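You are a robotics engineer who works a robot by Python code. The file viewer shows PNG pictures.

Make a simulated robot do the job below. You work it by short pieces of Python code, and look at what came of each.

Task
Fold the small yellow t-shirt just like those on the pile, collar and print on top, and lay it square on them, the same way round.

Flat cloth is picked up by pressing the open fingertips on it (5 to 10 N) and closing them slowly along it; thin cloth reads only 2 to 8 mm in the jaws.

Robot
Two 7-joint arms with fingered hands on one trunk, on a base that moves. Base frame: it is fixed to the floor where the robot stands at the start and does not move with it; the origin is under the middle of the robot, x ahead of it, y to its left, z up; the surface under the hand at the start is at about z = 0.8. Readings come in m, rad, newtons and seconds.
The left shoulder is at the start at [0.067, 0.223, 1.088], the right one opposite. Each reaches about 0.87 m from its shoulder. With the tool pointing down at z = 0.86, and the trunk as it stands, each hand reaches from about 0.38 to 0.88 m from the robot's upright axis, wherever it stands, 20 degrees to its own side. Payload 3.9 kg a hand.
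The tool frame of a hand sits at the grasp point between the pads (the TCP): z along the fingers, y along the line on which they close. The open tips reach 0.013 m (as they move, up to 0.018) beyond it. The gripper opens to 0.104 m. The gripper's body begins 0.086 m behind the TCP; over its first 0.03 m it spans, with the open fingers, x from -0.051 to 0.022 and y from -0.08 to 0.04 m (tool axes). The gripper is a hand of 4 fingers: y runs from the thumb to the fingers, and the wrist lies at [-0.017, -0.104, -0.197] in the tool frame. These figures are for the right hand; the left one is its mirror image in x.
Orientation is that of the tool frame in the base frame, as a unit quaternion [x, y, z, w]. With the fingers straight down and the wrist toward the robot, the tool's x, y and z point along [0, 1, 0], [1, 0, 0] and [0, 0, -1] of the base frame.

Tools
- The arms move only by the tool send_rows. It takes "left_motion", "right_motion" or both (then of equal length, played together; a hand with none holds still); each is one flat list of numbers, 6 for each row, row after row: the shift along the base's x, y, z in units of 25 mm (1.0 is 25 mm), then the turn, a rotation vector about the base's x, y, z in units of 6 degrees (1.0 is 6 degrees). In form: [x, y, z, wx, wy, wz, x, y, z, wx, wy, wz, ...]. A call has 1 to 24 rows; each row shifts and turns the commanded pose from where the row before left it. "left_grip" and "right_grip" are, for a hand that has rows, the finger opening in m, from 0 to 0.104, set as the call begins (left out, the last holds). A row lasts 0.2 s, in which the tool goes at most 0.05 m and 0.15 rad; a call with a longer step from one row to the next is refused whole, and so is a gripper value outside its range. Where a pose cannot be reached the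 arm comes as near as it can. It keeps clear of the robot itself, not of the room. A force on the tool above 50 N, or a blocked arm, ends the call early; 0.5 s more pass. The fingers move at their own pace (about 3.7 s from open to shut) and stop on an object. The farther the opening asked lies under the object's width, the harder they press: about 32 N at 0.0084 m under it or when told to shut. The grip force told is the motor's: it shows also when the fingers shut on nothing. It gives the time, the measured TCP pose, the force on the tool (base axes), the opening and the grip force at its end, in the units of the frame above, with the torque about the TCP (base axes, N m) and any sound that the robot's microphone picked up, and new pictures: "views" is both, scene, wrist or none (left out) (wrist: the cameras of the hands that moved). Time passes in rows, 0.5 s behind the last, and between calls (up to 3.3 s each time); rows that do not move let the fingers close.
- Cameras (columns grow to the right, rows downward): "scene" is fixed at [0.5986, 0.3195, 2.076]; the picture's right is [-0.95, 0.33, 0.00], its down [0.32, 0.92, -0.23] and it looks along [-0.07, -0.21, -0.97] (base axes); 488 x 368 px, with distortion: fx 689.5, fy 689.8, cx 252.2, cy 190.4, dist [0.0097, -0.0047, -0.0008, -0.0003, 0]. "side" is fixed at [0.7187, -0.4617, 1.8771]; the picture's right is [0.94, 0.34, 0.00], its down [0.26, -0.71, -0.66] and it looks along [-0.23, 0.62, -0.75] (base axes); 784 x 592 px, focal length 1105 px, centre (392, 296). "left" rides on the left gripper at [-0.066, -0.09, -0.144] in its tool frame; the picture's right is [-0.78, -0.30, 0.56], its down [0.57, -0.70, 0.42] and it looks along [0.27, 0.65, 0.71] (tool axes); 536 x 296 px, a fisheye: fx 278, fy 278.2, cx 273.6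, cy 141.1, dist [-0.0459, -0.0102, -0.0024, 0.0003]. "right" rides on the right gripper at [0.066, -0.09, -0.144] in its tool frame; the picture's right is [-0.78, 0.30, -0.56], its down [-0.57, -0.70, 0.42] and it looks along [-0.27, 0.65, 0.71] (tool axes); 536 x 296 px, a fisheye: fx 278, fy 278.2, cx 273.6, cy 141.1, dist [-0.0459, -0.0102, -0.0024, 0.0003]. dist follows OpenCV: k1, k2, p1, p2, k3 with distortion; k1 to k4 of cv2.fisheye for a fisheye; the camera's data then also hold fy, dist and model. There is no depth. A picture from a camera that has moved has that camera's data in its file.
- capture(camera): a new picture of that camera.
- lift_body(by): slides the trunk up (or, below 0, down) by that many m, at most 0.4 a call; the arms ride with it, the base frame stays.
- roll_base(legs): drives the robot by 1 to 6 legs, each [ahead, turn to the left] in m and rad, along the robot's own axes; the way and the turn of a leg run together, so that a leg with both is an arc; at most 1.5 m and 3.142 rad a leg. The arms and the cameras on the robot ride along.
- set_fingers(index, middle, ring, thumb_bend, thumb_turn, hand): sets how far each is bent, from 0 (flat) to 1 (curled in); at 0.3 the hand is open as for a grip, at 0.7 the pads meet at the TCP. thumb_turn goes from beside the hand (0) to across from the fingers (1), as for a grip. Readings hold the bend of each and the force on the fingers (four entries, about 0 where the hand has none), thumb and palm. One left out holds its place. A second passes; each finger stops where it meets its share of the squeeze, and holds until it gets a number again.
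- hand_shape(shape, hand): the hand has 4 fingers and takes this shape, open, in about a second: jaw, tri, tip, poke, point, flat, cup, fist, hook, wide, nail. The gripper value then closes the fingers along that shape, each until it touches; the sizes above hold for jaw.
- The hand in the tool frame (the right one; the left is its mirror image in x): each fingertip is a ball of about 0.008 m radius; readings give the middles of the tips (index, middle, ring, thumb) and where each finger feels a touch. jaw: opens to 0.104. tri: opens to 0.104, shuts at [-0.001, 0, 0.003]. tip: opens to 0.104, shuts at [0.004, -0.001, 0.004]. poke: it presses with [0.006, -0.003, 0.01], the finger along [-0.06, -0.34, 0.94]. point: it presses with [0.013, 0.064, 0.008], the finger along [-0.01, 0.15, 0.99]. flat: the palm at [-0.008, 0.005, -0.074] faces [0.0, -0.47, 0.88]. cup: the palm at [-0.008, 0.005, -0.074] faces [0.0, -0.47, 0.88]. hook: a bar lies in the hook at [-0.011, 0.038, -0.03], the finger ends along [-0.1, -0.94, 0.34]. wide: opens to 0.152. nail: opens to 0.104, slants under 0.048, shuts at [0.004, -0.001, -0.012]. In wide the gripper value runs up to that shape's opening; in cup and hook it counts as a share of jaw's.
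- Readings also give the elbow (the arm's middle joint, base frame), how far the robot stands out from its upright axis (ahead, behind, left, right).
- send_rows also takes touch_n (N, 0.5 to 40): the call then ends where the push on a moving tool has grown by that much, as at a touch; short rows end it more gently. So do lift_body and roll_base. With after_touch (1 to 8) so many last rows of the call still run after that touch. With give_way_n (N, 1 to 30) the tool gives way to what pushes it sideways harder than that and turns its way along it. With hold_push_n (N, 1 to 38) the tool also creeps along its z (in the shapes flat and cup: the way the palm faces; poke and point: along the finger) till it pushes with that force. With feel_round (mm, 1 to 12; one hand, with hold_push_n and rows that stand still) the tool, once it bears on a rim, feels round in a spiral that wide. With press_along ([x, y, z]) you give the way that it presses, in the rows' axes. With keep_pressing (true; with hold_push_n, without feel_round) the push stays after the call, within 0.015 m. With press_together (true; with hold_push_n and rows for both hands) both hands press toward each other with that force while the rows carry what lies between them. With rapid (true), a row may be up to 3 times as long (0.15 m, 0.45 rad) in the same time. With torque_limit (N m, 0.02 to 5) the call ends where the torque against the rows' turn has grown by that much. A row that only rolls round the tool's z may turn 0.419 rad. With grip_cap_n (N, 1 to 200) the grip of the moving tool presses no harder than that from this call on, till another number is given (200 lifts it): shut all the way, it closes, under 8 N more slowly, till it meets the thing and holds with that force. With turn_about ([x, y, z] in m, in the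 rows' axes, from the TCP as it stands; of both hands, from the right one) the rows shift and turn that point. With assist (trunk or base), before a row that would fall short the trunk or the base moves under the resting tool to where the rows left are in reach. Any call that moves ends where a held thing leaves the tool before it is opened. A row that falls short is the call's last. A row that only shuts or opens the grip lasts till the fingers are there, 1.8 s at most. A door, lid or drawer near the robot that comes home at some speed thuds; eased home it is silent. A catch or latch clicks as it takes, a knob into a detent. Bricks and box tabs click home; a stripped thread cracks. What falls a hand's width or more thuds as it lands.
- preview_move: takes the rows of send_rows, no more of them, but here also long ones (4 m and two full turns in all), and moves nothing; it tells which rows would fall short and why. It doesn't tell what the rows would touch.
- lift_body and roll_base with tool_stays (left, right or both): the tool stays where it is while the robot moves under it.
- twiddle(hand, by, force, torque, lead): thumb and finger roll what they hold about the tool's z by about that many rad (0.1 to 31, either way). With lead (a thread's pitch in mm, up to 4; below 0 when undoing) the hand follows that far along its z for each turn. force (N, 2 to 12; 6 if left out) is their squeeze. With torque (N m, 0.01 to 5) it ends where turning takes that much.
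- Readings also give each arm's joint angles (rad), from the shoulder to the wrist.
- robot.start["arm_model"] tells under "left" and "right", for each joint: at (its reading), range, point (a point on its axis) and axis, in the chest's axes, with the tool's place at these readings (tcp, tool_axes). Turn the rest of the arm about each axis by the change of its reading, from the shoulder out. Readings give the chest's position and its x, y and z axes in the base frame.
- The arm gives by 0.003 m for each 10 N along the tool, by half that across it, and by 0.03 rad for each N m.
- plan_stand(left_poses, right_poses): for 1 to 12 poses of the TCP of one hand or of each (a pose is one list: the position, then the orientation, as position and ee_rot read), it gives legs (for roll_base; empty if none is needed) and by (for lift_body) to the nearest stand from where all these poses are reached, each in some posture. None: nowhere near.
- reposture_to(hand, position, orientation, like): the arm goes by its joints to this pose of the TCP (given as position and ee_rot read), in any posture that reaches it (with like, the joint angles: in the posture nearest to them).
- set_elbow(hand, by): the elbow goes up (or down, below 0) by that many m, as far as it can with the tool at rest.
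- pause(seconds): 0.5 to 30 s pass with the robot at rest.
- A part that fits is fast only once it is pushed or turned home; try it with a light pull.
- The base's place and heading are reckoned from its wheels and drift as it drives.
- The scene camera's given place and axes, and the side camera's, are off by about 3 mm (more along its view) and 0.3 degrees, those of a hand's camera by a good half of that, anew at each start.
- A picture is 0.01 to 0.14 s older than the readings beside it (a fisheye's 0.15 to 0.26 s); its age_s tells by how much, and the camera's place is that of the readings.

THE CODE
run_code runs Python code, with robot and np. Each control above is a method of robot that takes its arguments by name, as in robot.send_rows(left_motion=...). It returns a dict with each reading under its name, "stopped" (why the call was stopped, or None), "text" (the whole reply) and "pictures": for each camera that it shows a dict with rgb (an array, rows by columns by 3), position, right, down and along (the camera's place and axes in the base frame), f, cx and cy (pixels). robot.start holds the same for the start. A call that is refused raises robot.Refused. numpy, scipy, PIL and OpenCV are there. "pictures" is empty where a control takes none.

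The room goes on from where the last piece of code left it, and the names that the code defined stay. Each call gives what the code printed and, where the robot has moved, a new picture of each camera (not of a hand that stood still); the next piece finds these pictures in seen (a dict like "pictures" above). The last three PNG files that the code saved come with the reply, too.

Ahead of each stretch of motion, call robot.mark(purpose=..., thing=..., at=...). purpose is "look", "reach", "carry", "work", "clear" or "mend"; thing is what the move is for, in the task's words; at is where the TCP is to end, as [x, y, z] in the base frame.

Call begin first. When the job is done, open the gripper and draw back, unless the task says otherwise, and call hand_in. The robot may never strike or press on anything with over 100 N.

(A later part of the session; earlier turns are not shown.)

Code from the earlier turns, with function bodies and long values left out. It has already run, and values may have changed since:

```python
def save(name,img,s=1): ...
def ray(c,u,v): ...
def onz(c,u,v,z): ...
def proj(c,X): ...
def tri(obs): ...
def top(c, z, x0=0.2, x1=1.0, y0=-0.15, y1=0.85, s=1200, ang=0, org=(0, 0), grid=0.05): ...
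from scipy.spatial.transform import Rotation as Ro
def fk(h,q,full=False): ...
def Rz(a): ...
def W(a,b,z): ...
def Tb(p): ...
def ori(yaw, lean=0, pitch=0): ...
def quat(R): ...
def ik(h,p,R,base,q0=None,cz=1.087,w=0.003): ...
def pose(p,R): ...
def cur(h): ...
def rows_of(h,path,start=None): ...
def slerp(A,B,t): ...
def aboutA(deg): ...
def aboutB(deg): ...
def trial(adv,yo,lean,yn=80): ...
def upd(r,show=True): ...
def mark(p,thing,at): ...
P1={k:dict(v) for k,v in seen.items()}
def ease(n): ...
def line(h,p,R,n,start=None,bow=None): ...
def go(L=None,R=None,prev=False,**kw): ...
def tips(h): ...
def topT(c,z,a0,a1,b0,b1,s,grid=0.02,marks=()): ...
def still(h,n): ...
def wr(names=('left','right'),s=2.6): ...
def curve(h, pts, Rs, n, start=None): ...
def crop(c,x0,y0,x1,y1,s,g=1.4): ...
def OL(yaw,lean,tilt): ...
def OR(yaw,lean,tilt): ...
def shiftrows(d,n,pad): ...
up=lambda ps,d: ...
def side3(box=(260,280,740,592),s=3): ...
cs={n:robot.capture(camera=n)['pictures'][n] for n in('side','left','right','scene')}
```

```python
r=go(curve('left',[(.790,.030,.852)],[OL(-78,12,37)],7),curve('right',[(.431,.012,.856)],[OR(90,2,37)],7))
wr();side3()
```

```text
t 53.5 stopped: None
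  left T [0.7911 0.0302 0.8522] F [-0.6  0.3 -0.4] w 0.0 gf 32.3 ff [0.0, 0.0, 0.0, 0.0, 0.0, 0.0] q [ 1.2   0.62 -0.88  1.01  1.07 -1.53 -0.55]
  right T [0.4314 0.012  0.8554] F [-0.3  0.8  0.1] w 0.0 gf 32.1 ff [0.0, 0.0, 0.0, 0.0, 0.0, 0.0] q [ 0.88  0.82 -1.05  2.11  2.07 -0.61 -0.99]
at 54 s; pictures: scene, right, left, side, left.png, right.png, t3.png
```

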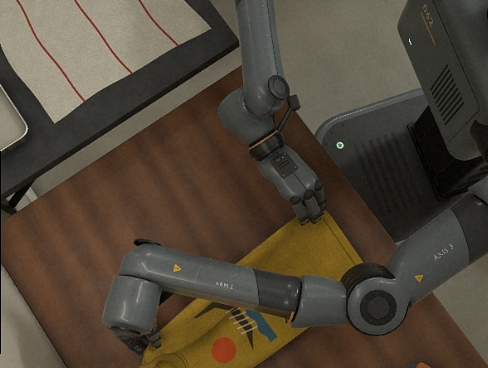

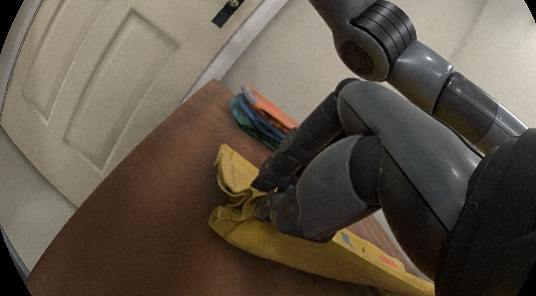

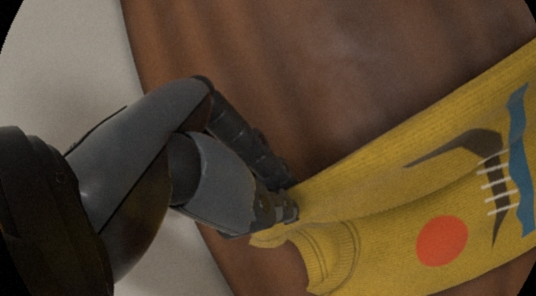

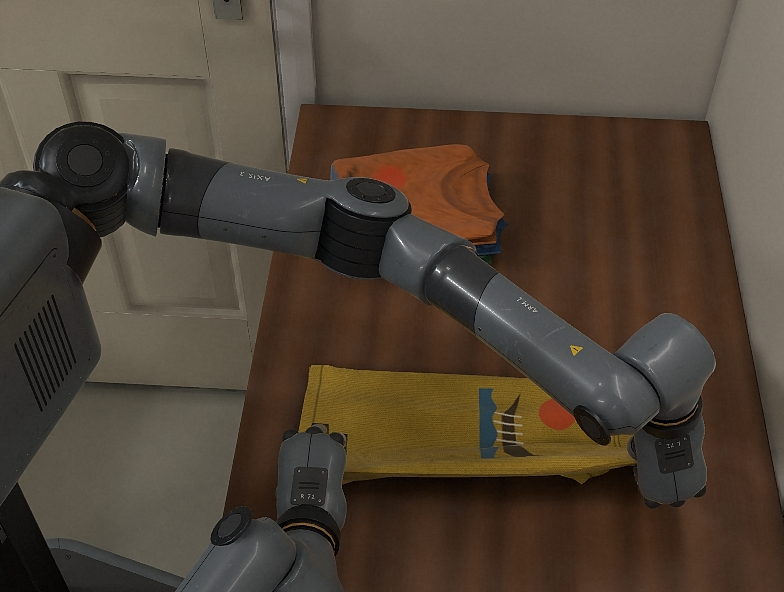

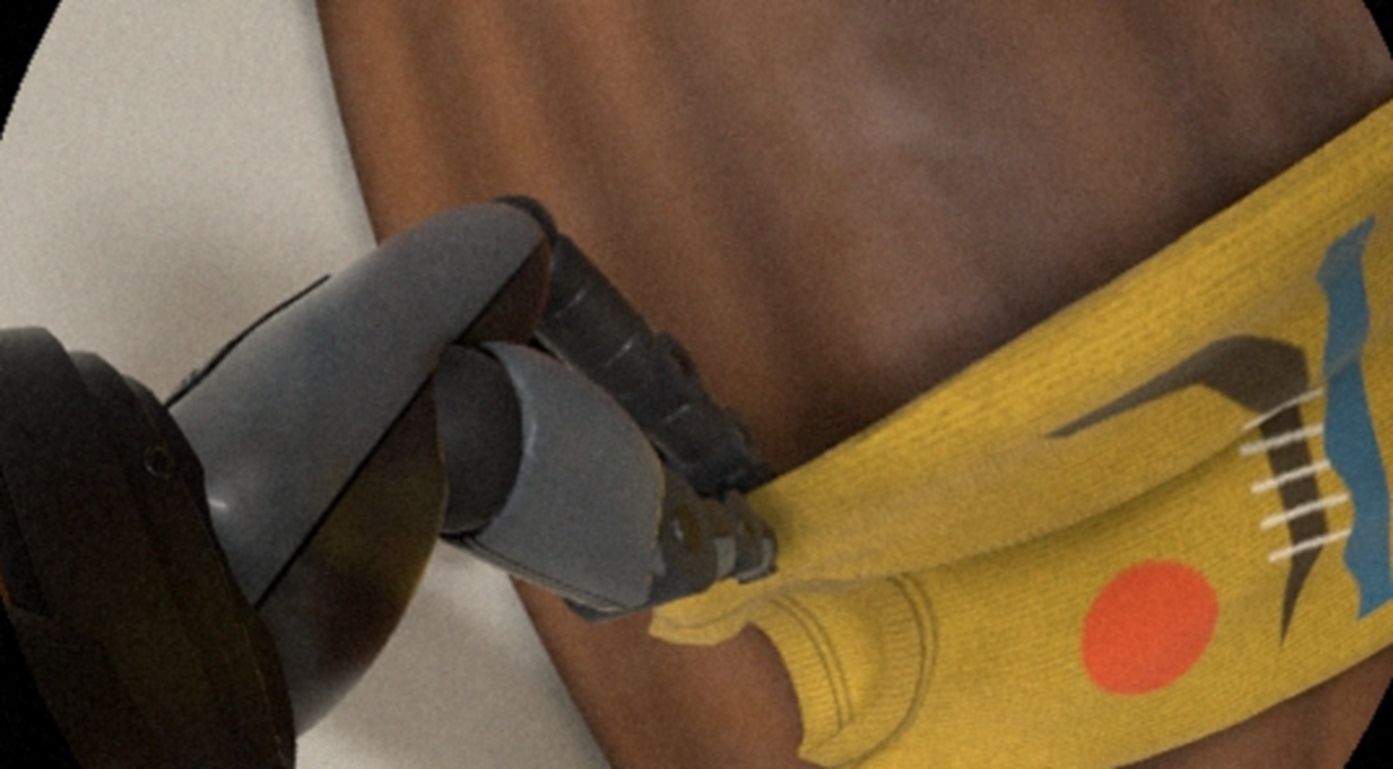

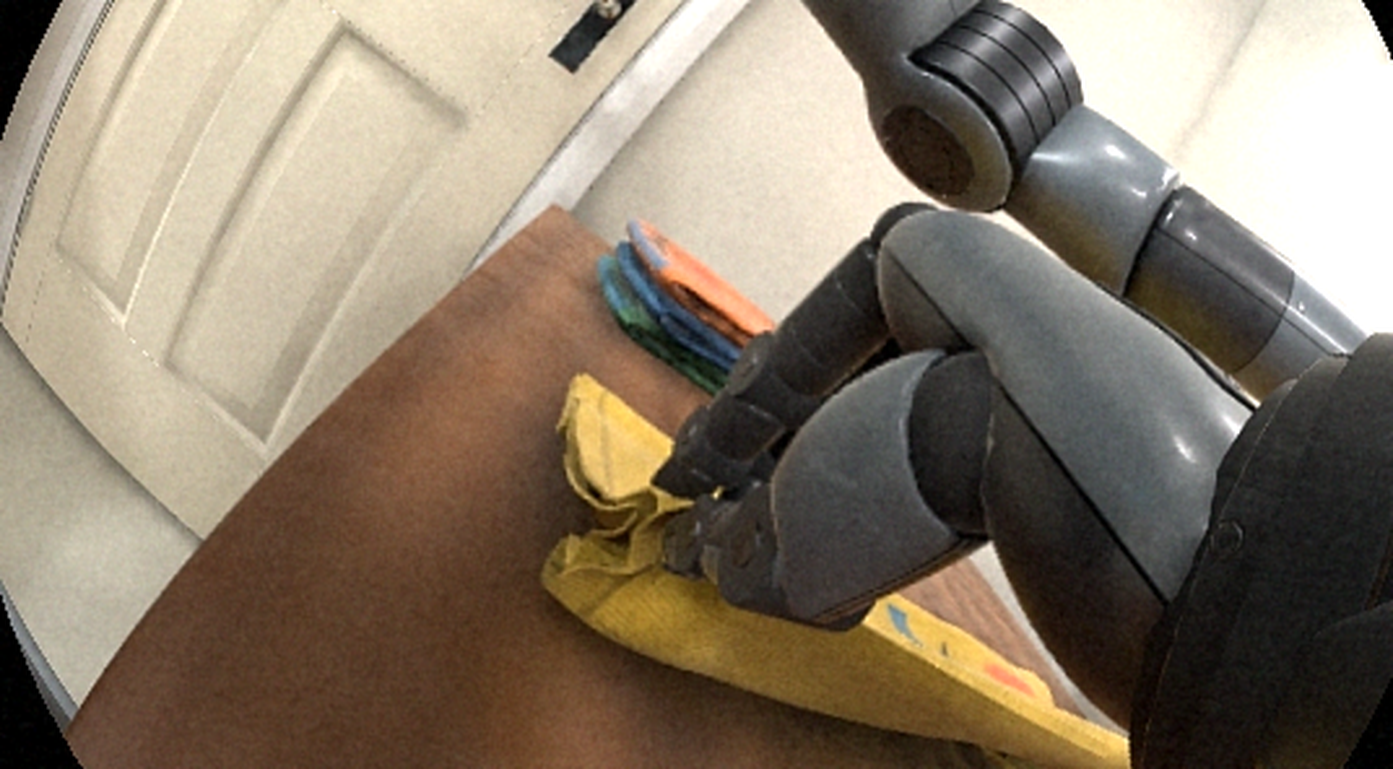

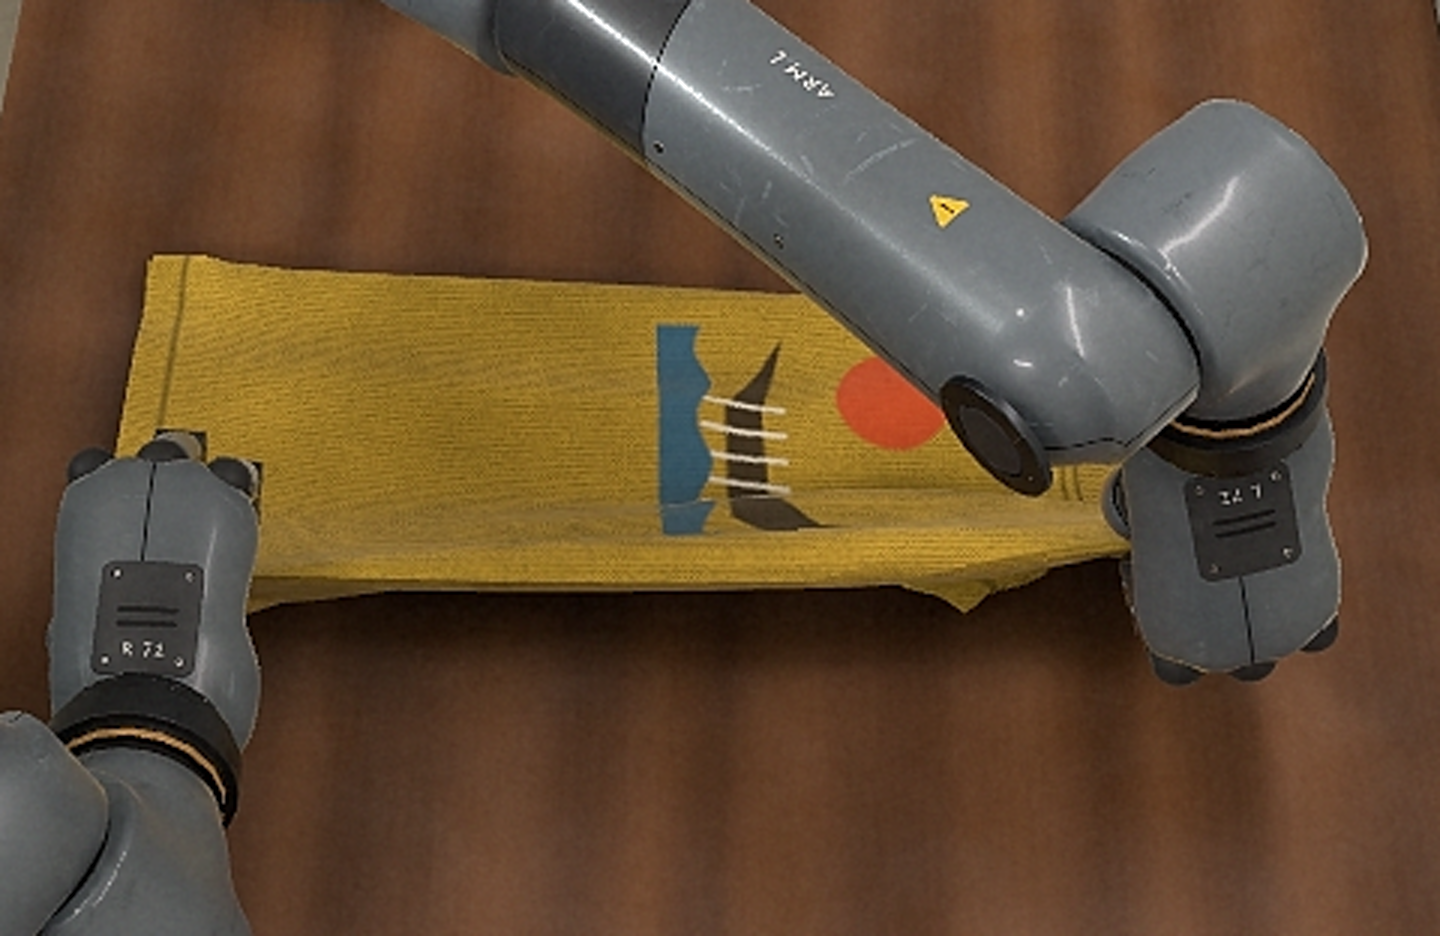

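```python
Lq=curve('left',[(.792,.003,.837),(.793,-.016,.824)],[OL(-78,12,35),OL(-78,12,33)],9)
Rq=curve('right',[(.433,-.007,.841),(.434,-.019,.827)],[OR(90,1,35),OR(90,0,33)],9)
r=go(Lq,Rq)
wr()
save('t1.png',topT(robot.capture(camera='side')['pictures']['side'],0.81,0.36,0.92,-0.2,0.34,2000))
```

```text
t 56.1 stopped: None
  left T [ 0.7927 -0.0164  0.8232] F [-0.5  0.5 -0.3] w 0.0 gf 31.7 ff [0.1, 0.0, 0.0, 0.0, 0.1, 0.1] q [ 1.2   0.51 -0.89  0.92  1.06 -1.42 -0.54]
  right T [ 0.4338 -0.019   0.8277] F [-0.2  0.6  0.3] w 0.0 gf 31.9 ff [0.0, 0.1, 0.0, 0.0, 0.1, 0.0] q [ 0.85  0.86 -1.05  2.08  2.08 -0.68 -1.02]
at 56 s; pictures: scene, right, left, side, left.png, right.png, t1.png
```

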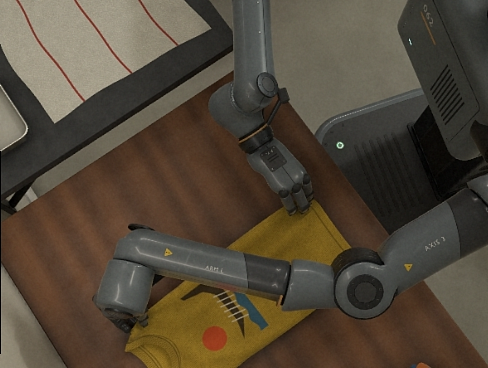

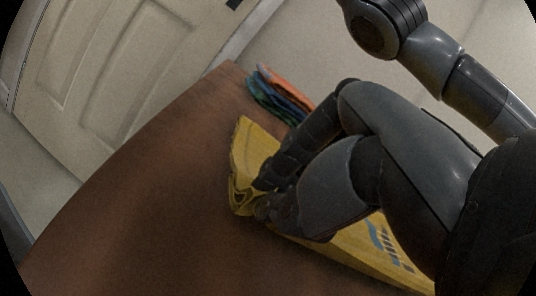

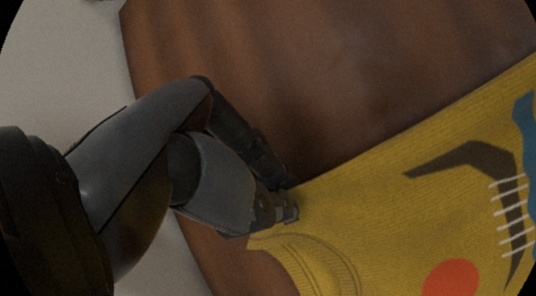

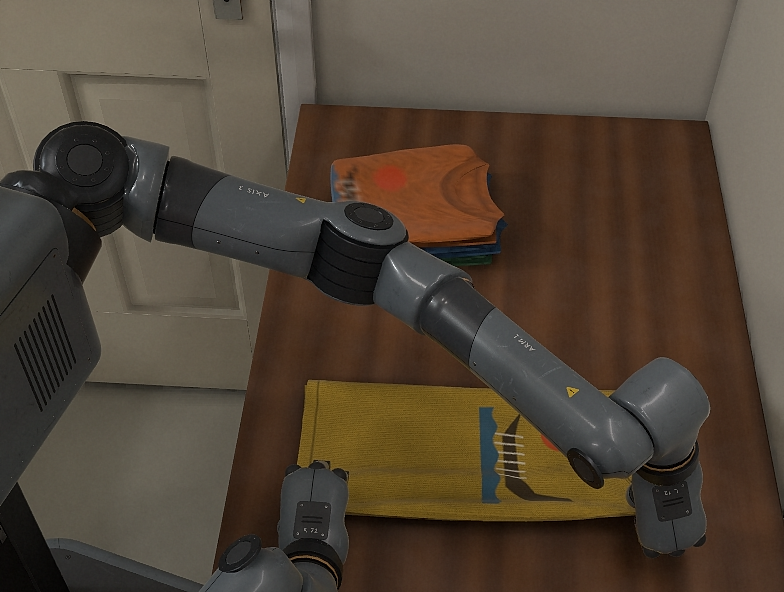

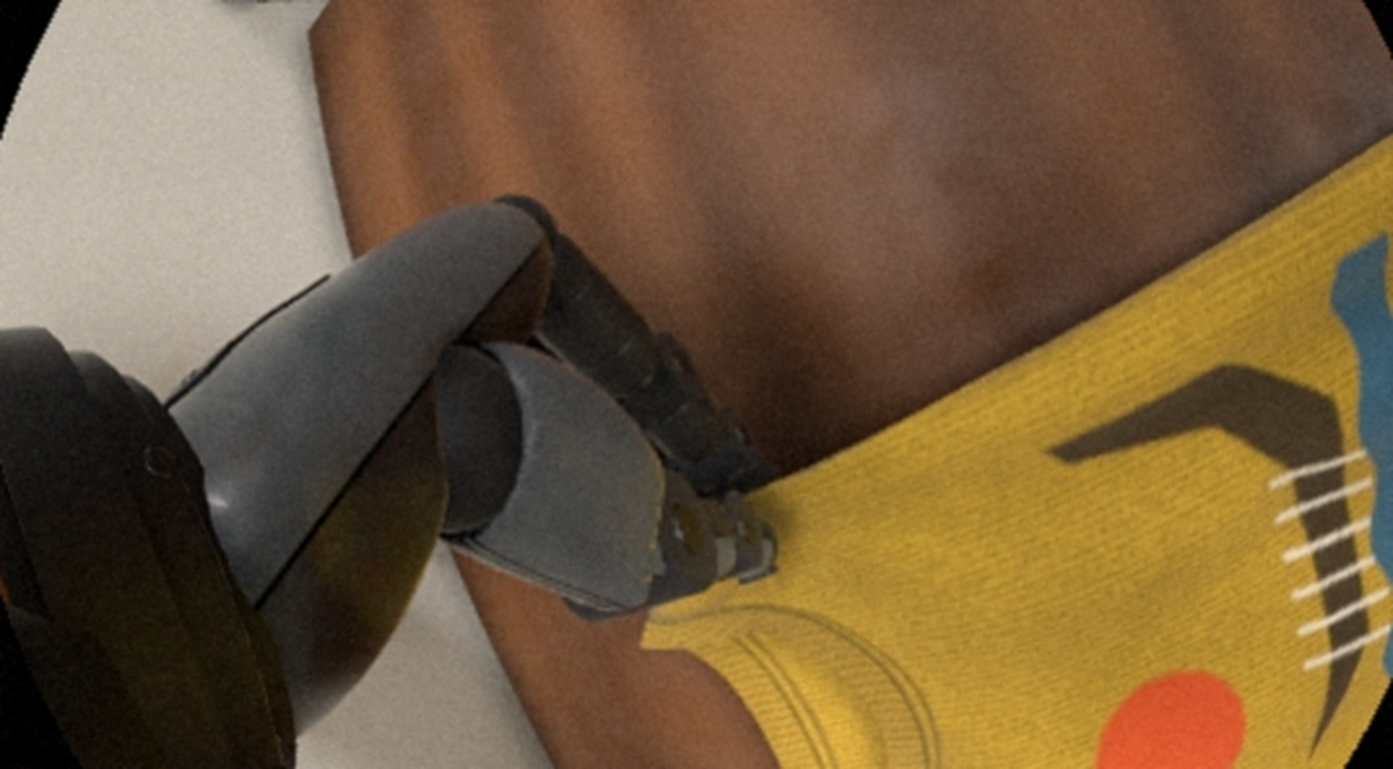

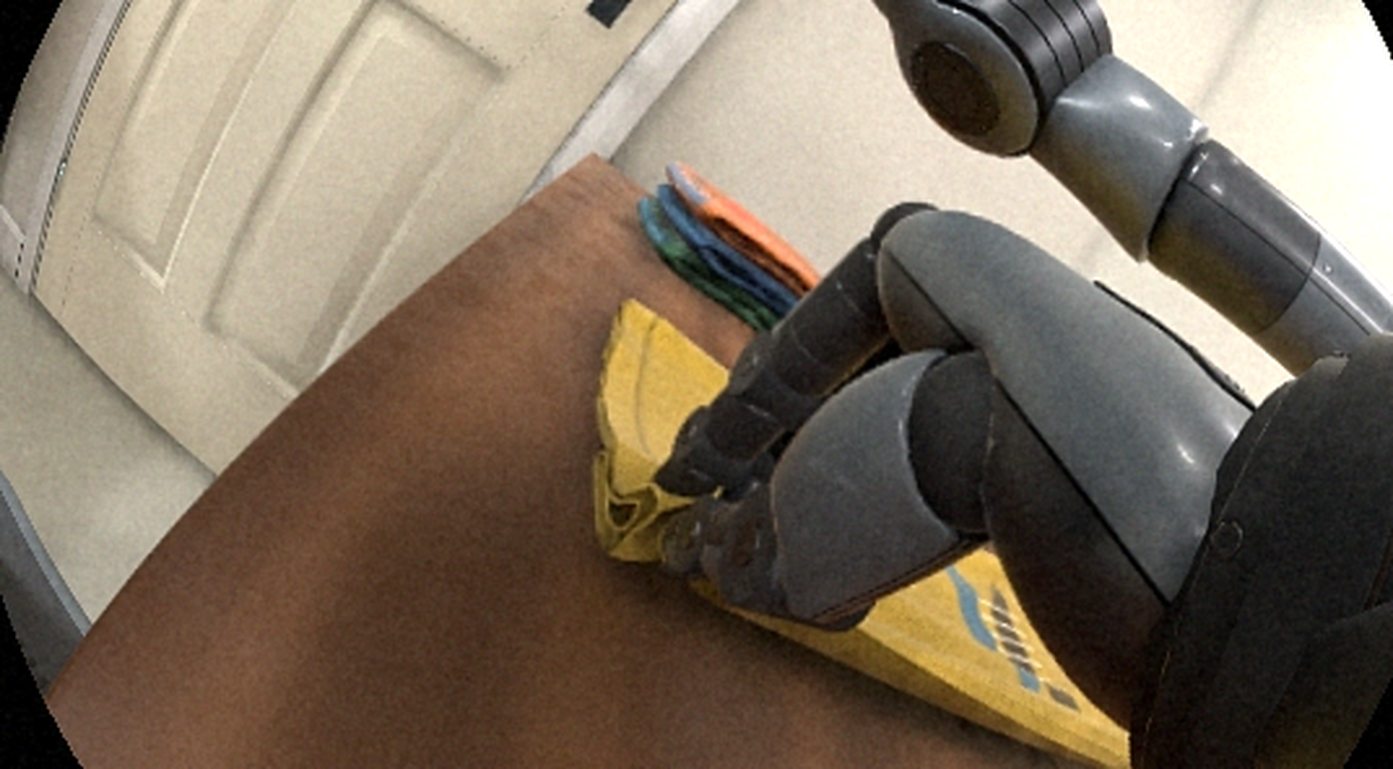

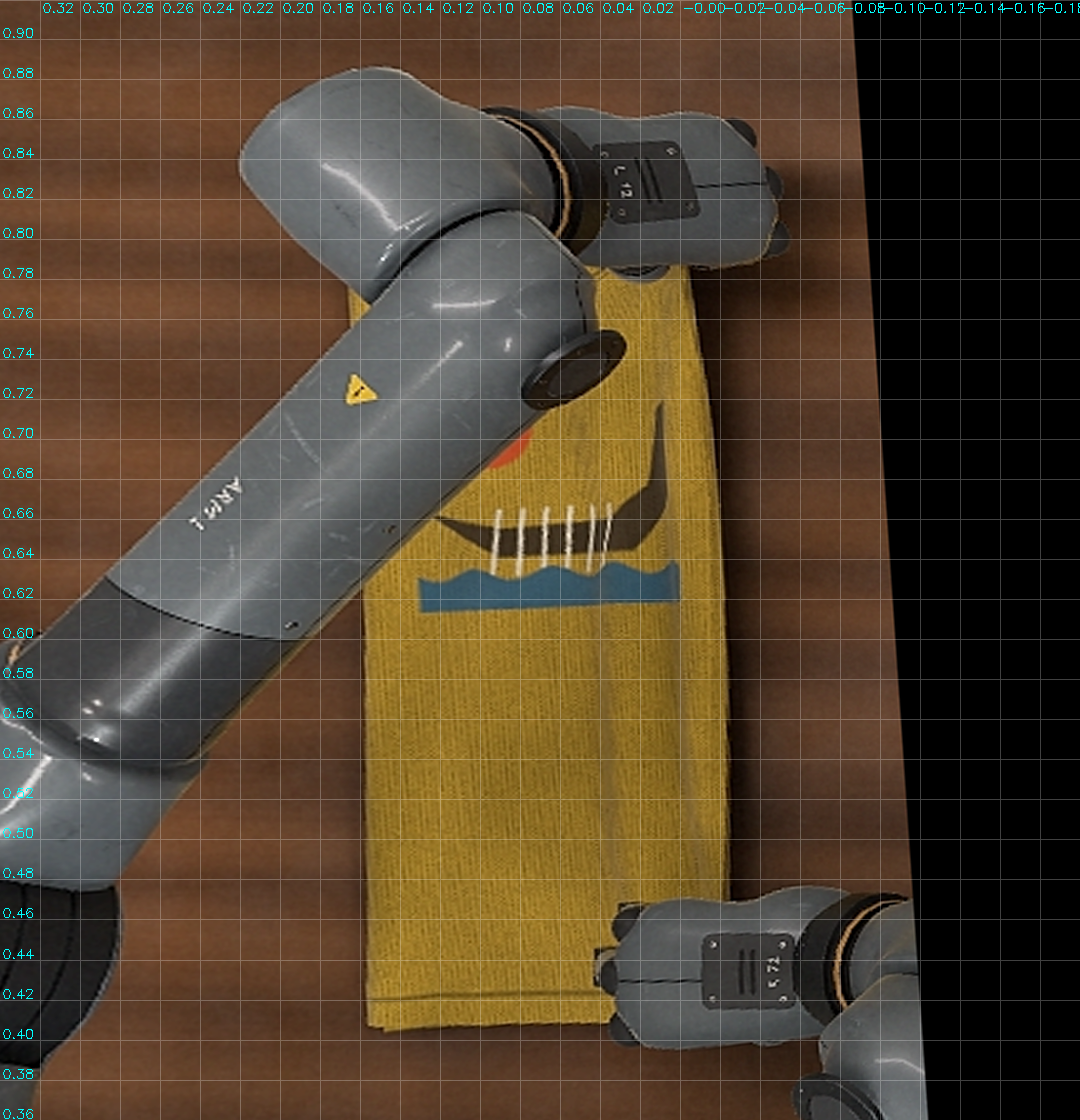

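```python
def OH(h,psi=20,roll=5,pitch=0,head=0):
    sg=1 if h=='right' else -1
    R=ori(sg*psi);y=R[:,1]
    R=Ro.from_rotvec(y*np.radians(sg*roll)).as_matrix()@R   # wrist leans outward
    return Rz(np.radians(head))@aboutB(pitch)@R
for h in('left','right'): print(h,Tb(OH(h)@np.array([0.017*(1 if h=='left' else -1),-.104,-.197])).round(3),Tb(OH(h)@np.array([-0.066*(1 if h=='left' else -1),-.09,-.144])).round(3))
mark('clear','yellow t-shirt, right fold',W(.793,-.022,.836))
r=go(line('left',W(.793,-.022,.836),OL(-78,12,30),7),line('right',W(.434,-.025,.839),OR(90,0,30),7),left_grip=0.04,right_grip=0.04)
L=curve('left',[(.785,-.018,.878),(.715,.075,.895),(.63,.125,.88)],[OL(-74,10,20),OL(-48,4,4),OH('left')],18)
R=curve('right',[(.438,-.024,.878),(.52,-.02,.893),(.63,-.005,.88)],[OR(86,0,22),OR(55,0,10),OH('right')],18)
pv=robot.preview_move(left_motion=rows_of('left',L),right_motion=rows_of('right',R))['text'];print(pv)
if pv.startswith('every row'):
    mark('reach','yellow t-shirt, both ends of its halving line',W(.63,.06,.82))
    r=go(L,R,left_grip=0.055,right_grip=0.055)
wr()
save('t1.png',topT(robot.capture(camera='scene')['pictures']['scene'],0.812,0.36,0.92,-0.2,0.34,2000))
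```

```text
left [-0.086  0.068  0.195] [-0.103 -0.019  0.149]
right [-0.086 -0.068  0.195] [-0.103  0.019  0.149]
t 57.7 stopped: None
  left T [ 0.793  -0.0219  0.8365] F [ 0.2  0.1 -0.1] w 0.041 gf 0.1 ff [0.0, 0.0, 0.0, 0.0, 0.0, 0.0] q [ 1.2   0.56 -0.89  0.99  1.09 -1.41 -0.52]
  right T [ 0.4336 -0.0247  0.8386] F [-0.6  1.   0. ] w 0.0387 gf 0.1 ff [0.0, 0.0, 0.0, 0.0, 0.0, 0.0] q [ 0.9   0.89 -1.07  2.11  2.04 -0.68 -0.93]
every row is in reach
left fingertips at the last pose, as now bent (base frame): [[0.598, 0.283, 0.877], [0.6, 0.302, 0.875], [0.601, 0.324, 0.877], [0.542, 0.296, 0.877]]
right fingertips at the last pose, as now bent (base frame): [[0.624, 0.192, 0.877], [0.636, 0.176, 0.875], [0.648, 0.159, 0.877], [0.583, 0.151, 0.877]]
t 61.8 stopped: None
  left T [0.6301 0.1256 0.8797] F [ 0.3 -0.2  0.5] w 0.0534 gf 0.1 ff [0.0, 0.0, 0.0, 0.0, 0.1, 0.1] q [ 0.12  1.19 -0.11  2.26  0.95 -1.25  0.7 ]
  right T [ 0.6297 -0.0055  0.8797] F [-0.   0.3  0. ] w 0.0541 gf 0.0 ff [0.0, 0.1, 0.0, 0.0, 0.0, 0.0] q [ 1.43  0.48 -1.34  1.67  1.   -1.02  1.01]
at 62 s; pictures: scene, right, left, side, left.png, right.png, t1.png
```

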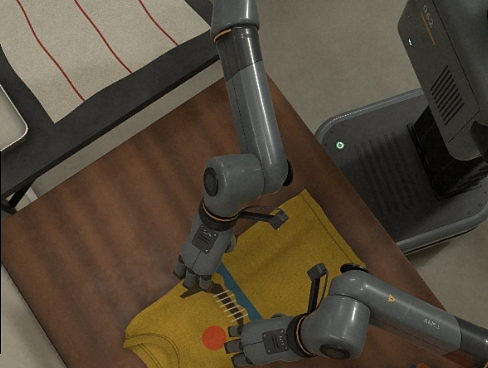

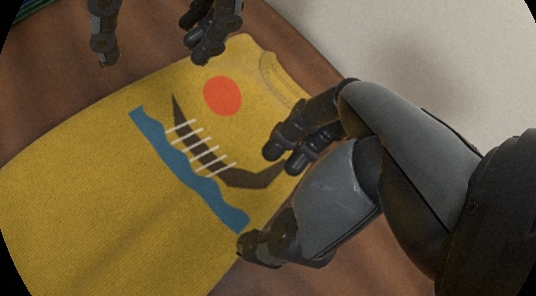

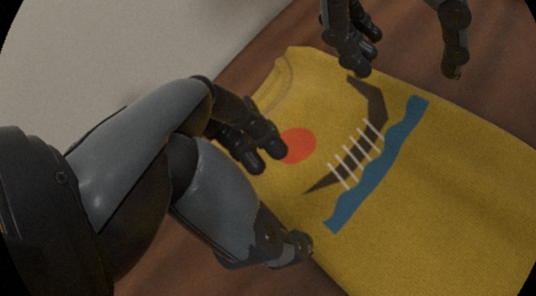

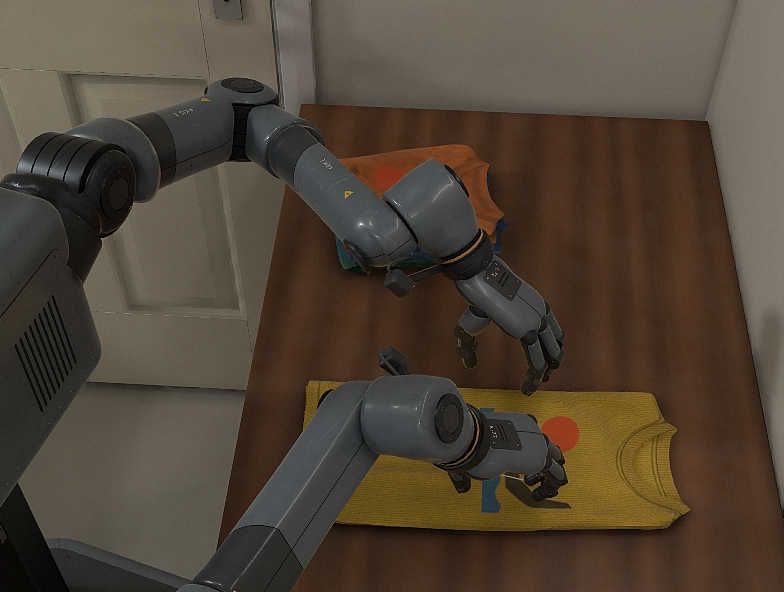

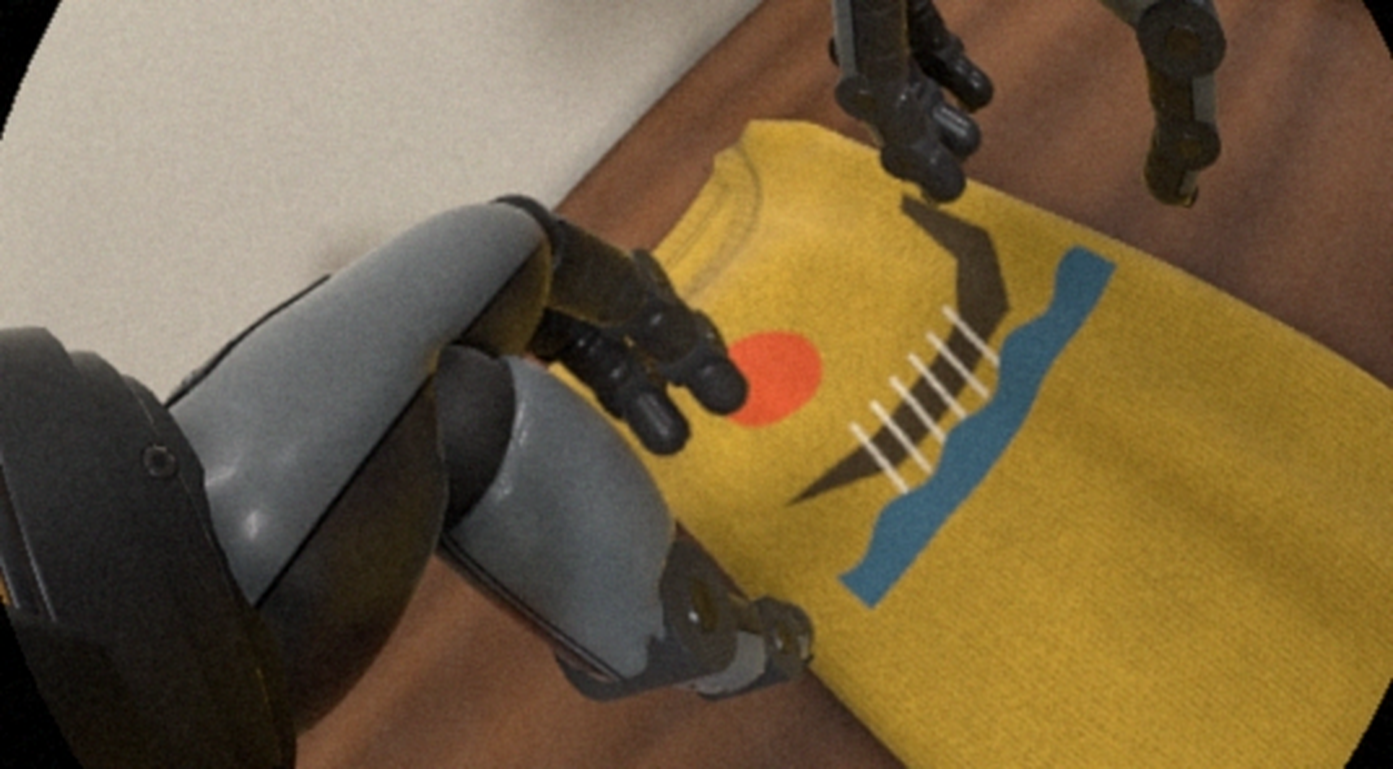

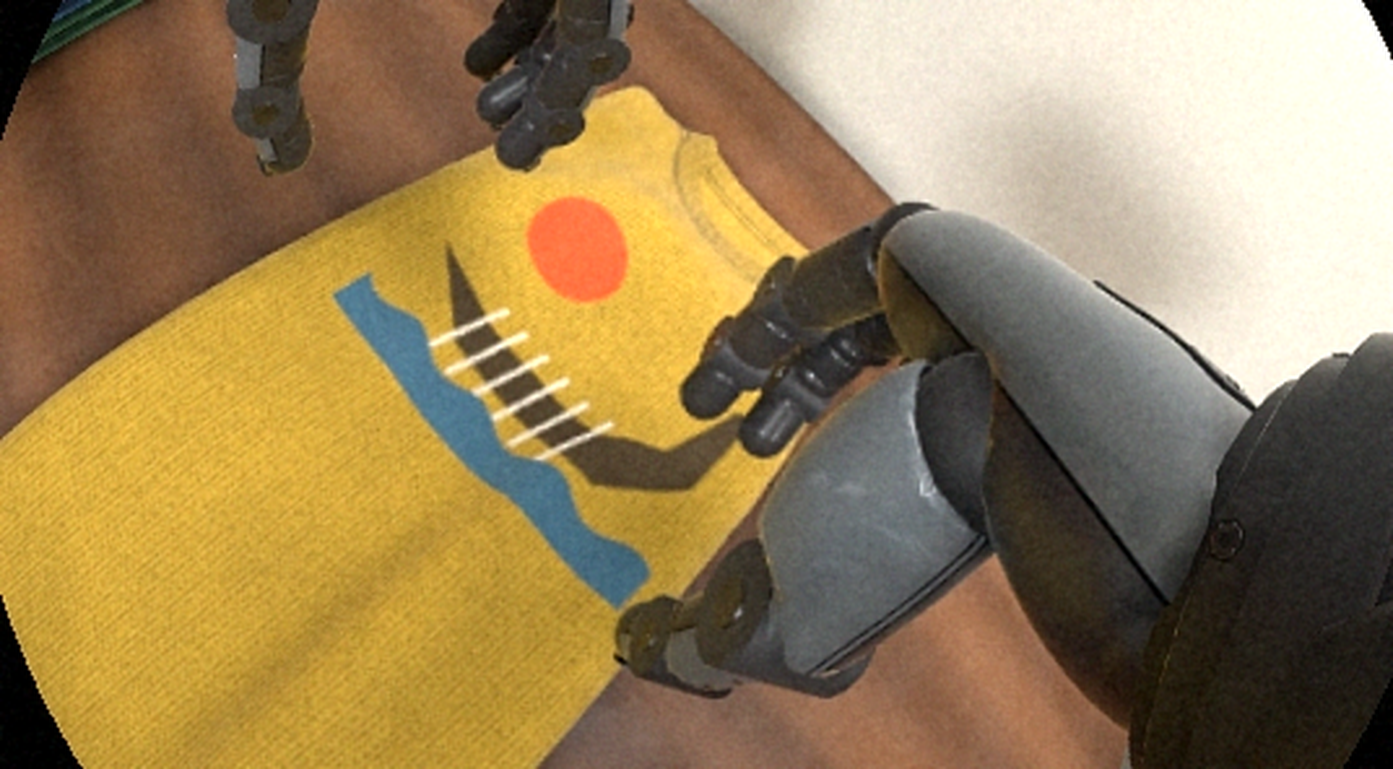

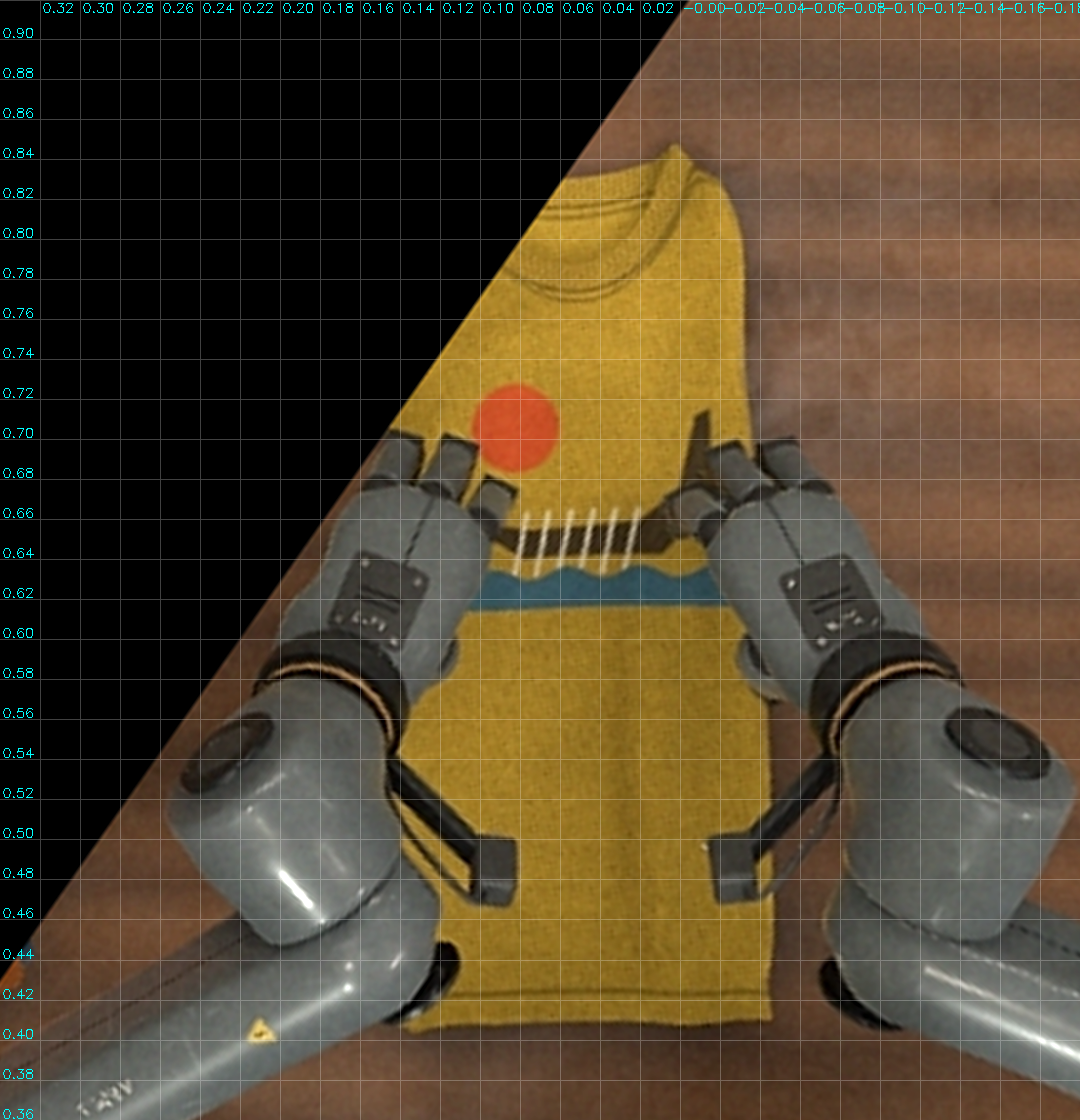

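```python
P4={k:dict(v) for k,v in seen.items()}
l,rr=seen['left'],seen['right']
for nm,(a,b) in {'waveL bottom':((872,607),(334,295)),'waveR bottom':((1116,265),(617,607)),'stern':((790,504),(447,242)),'oar1':((852,424),(508,312)),'oar6':((946,307),(612,424))}.items():
    X,e=tri([(l,a[0]/2.6-.3,a[1]/2.6-.3),(rr,b[0]/2.6-.3,b[1]/2.6-.3)]);print(nm,Tb(X).round(4),e)
im=np.hstack([topT(l,0.812,0.40,0.88,-0.08,0.20,2400),topT(rr,0.812,0.40,0.88,-0.08,0.20,2400)]);save('t1.png',im)
save('t2.png',crop(P1['right'],250,0,390,110,9))
save('t3.png',crop(P1['side'],315,130,525,290,7))
```

```text
waveL bottom [0.6063 0.1213 0.8267] [0.0033, 0.0033]
waveR bottom [ 0.6103 -0.0115  0.8339] [0.0035, 0.0035]
stern [0.6487 0.1151 0.8339] [0.0039, 0.0039]
oar1 [0.6527 0.0826 0.8304] [0.0034, 0.0034]
oar6 [0.6543 0.0312 0.8308] [0.0038, 0.0038]
at 62 s; pictures: t1.png, t2.png, t3.png
```

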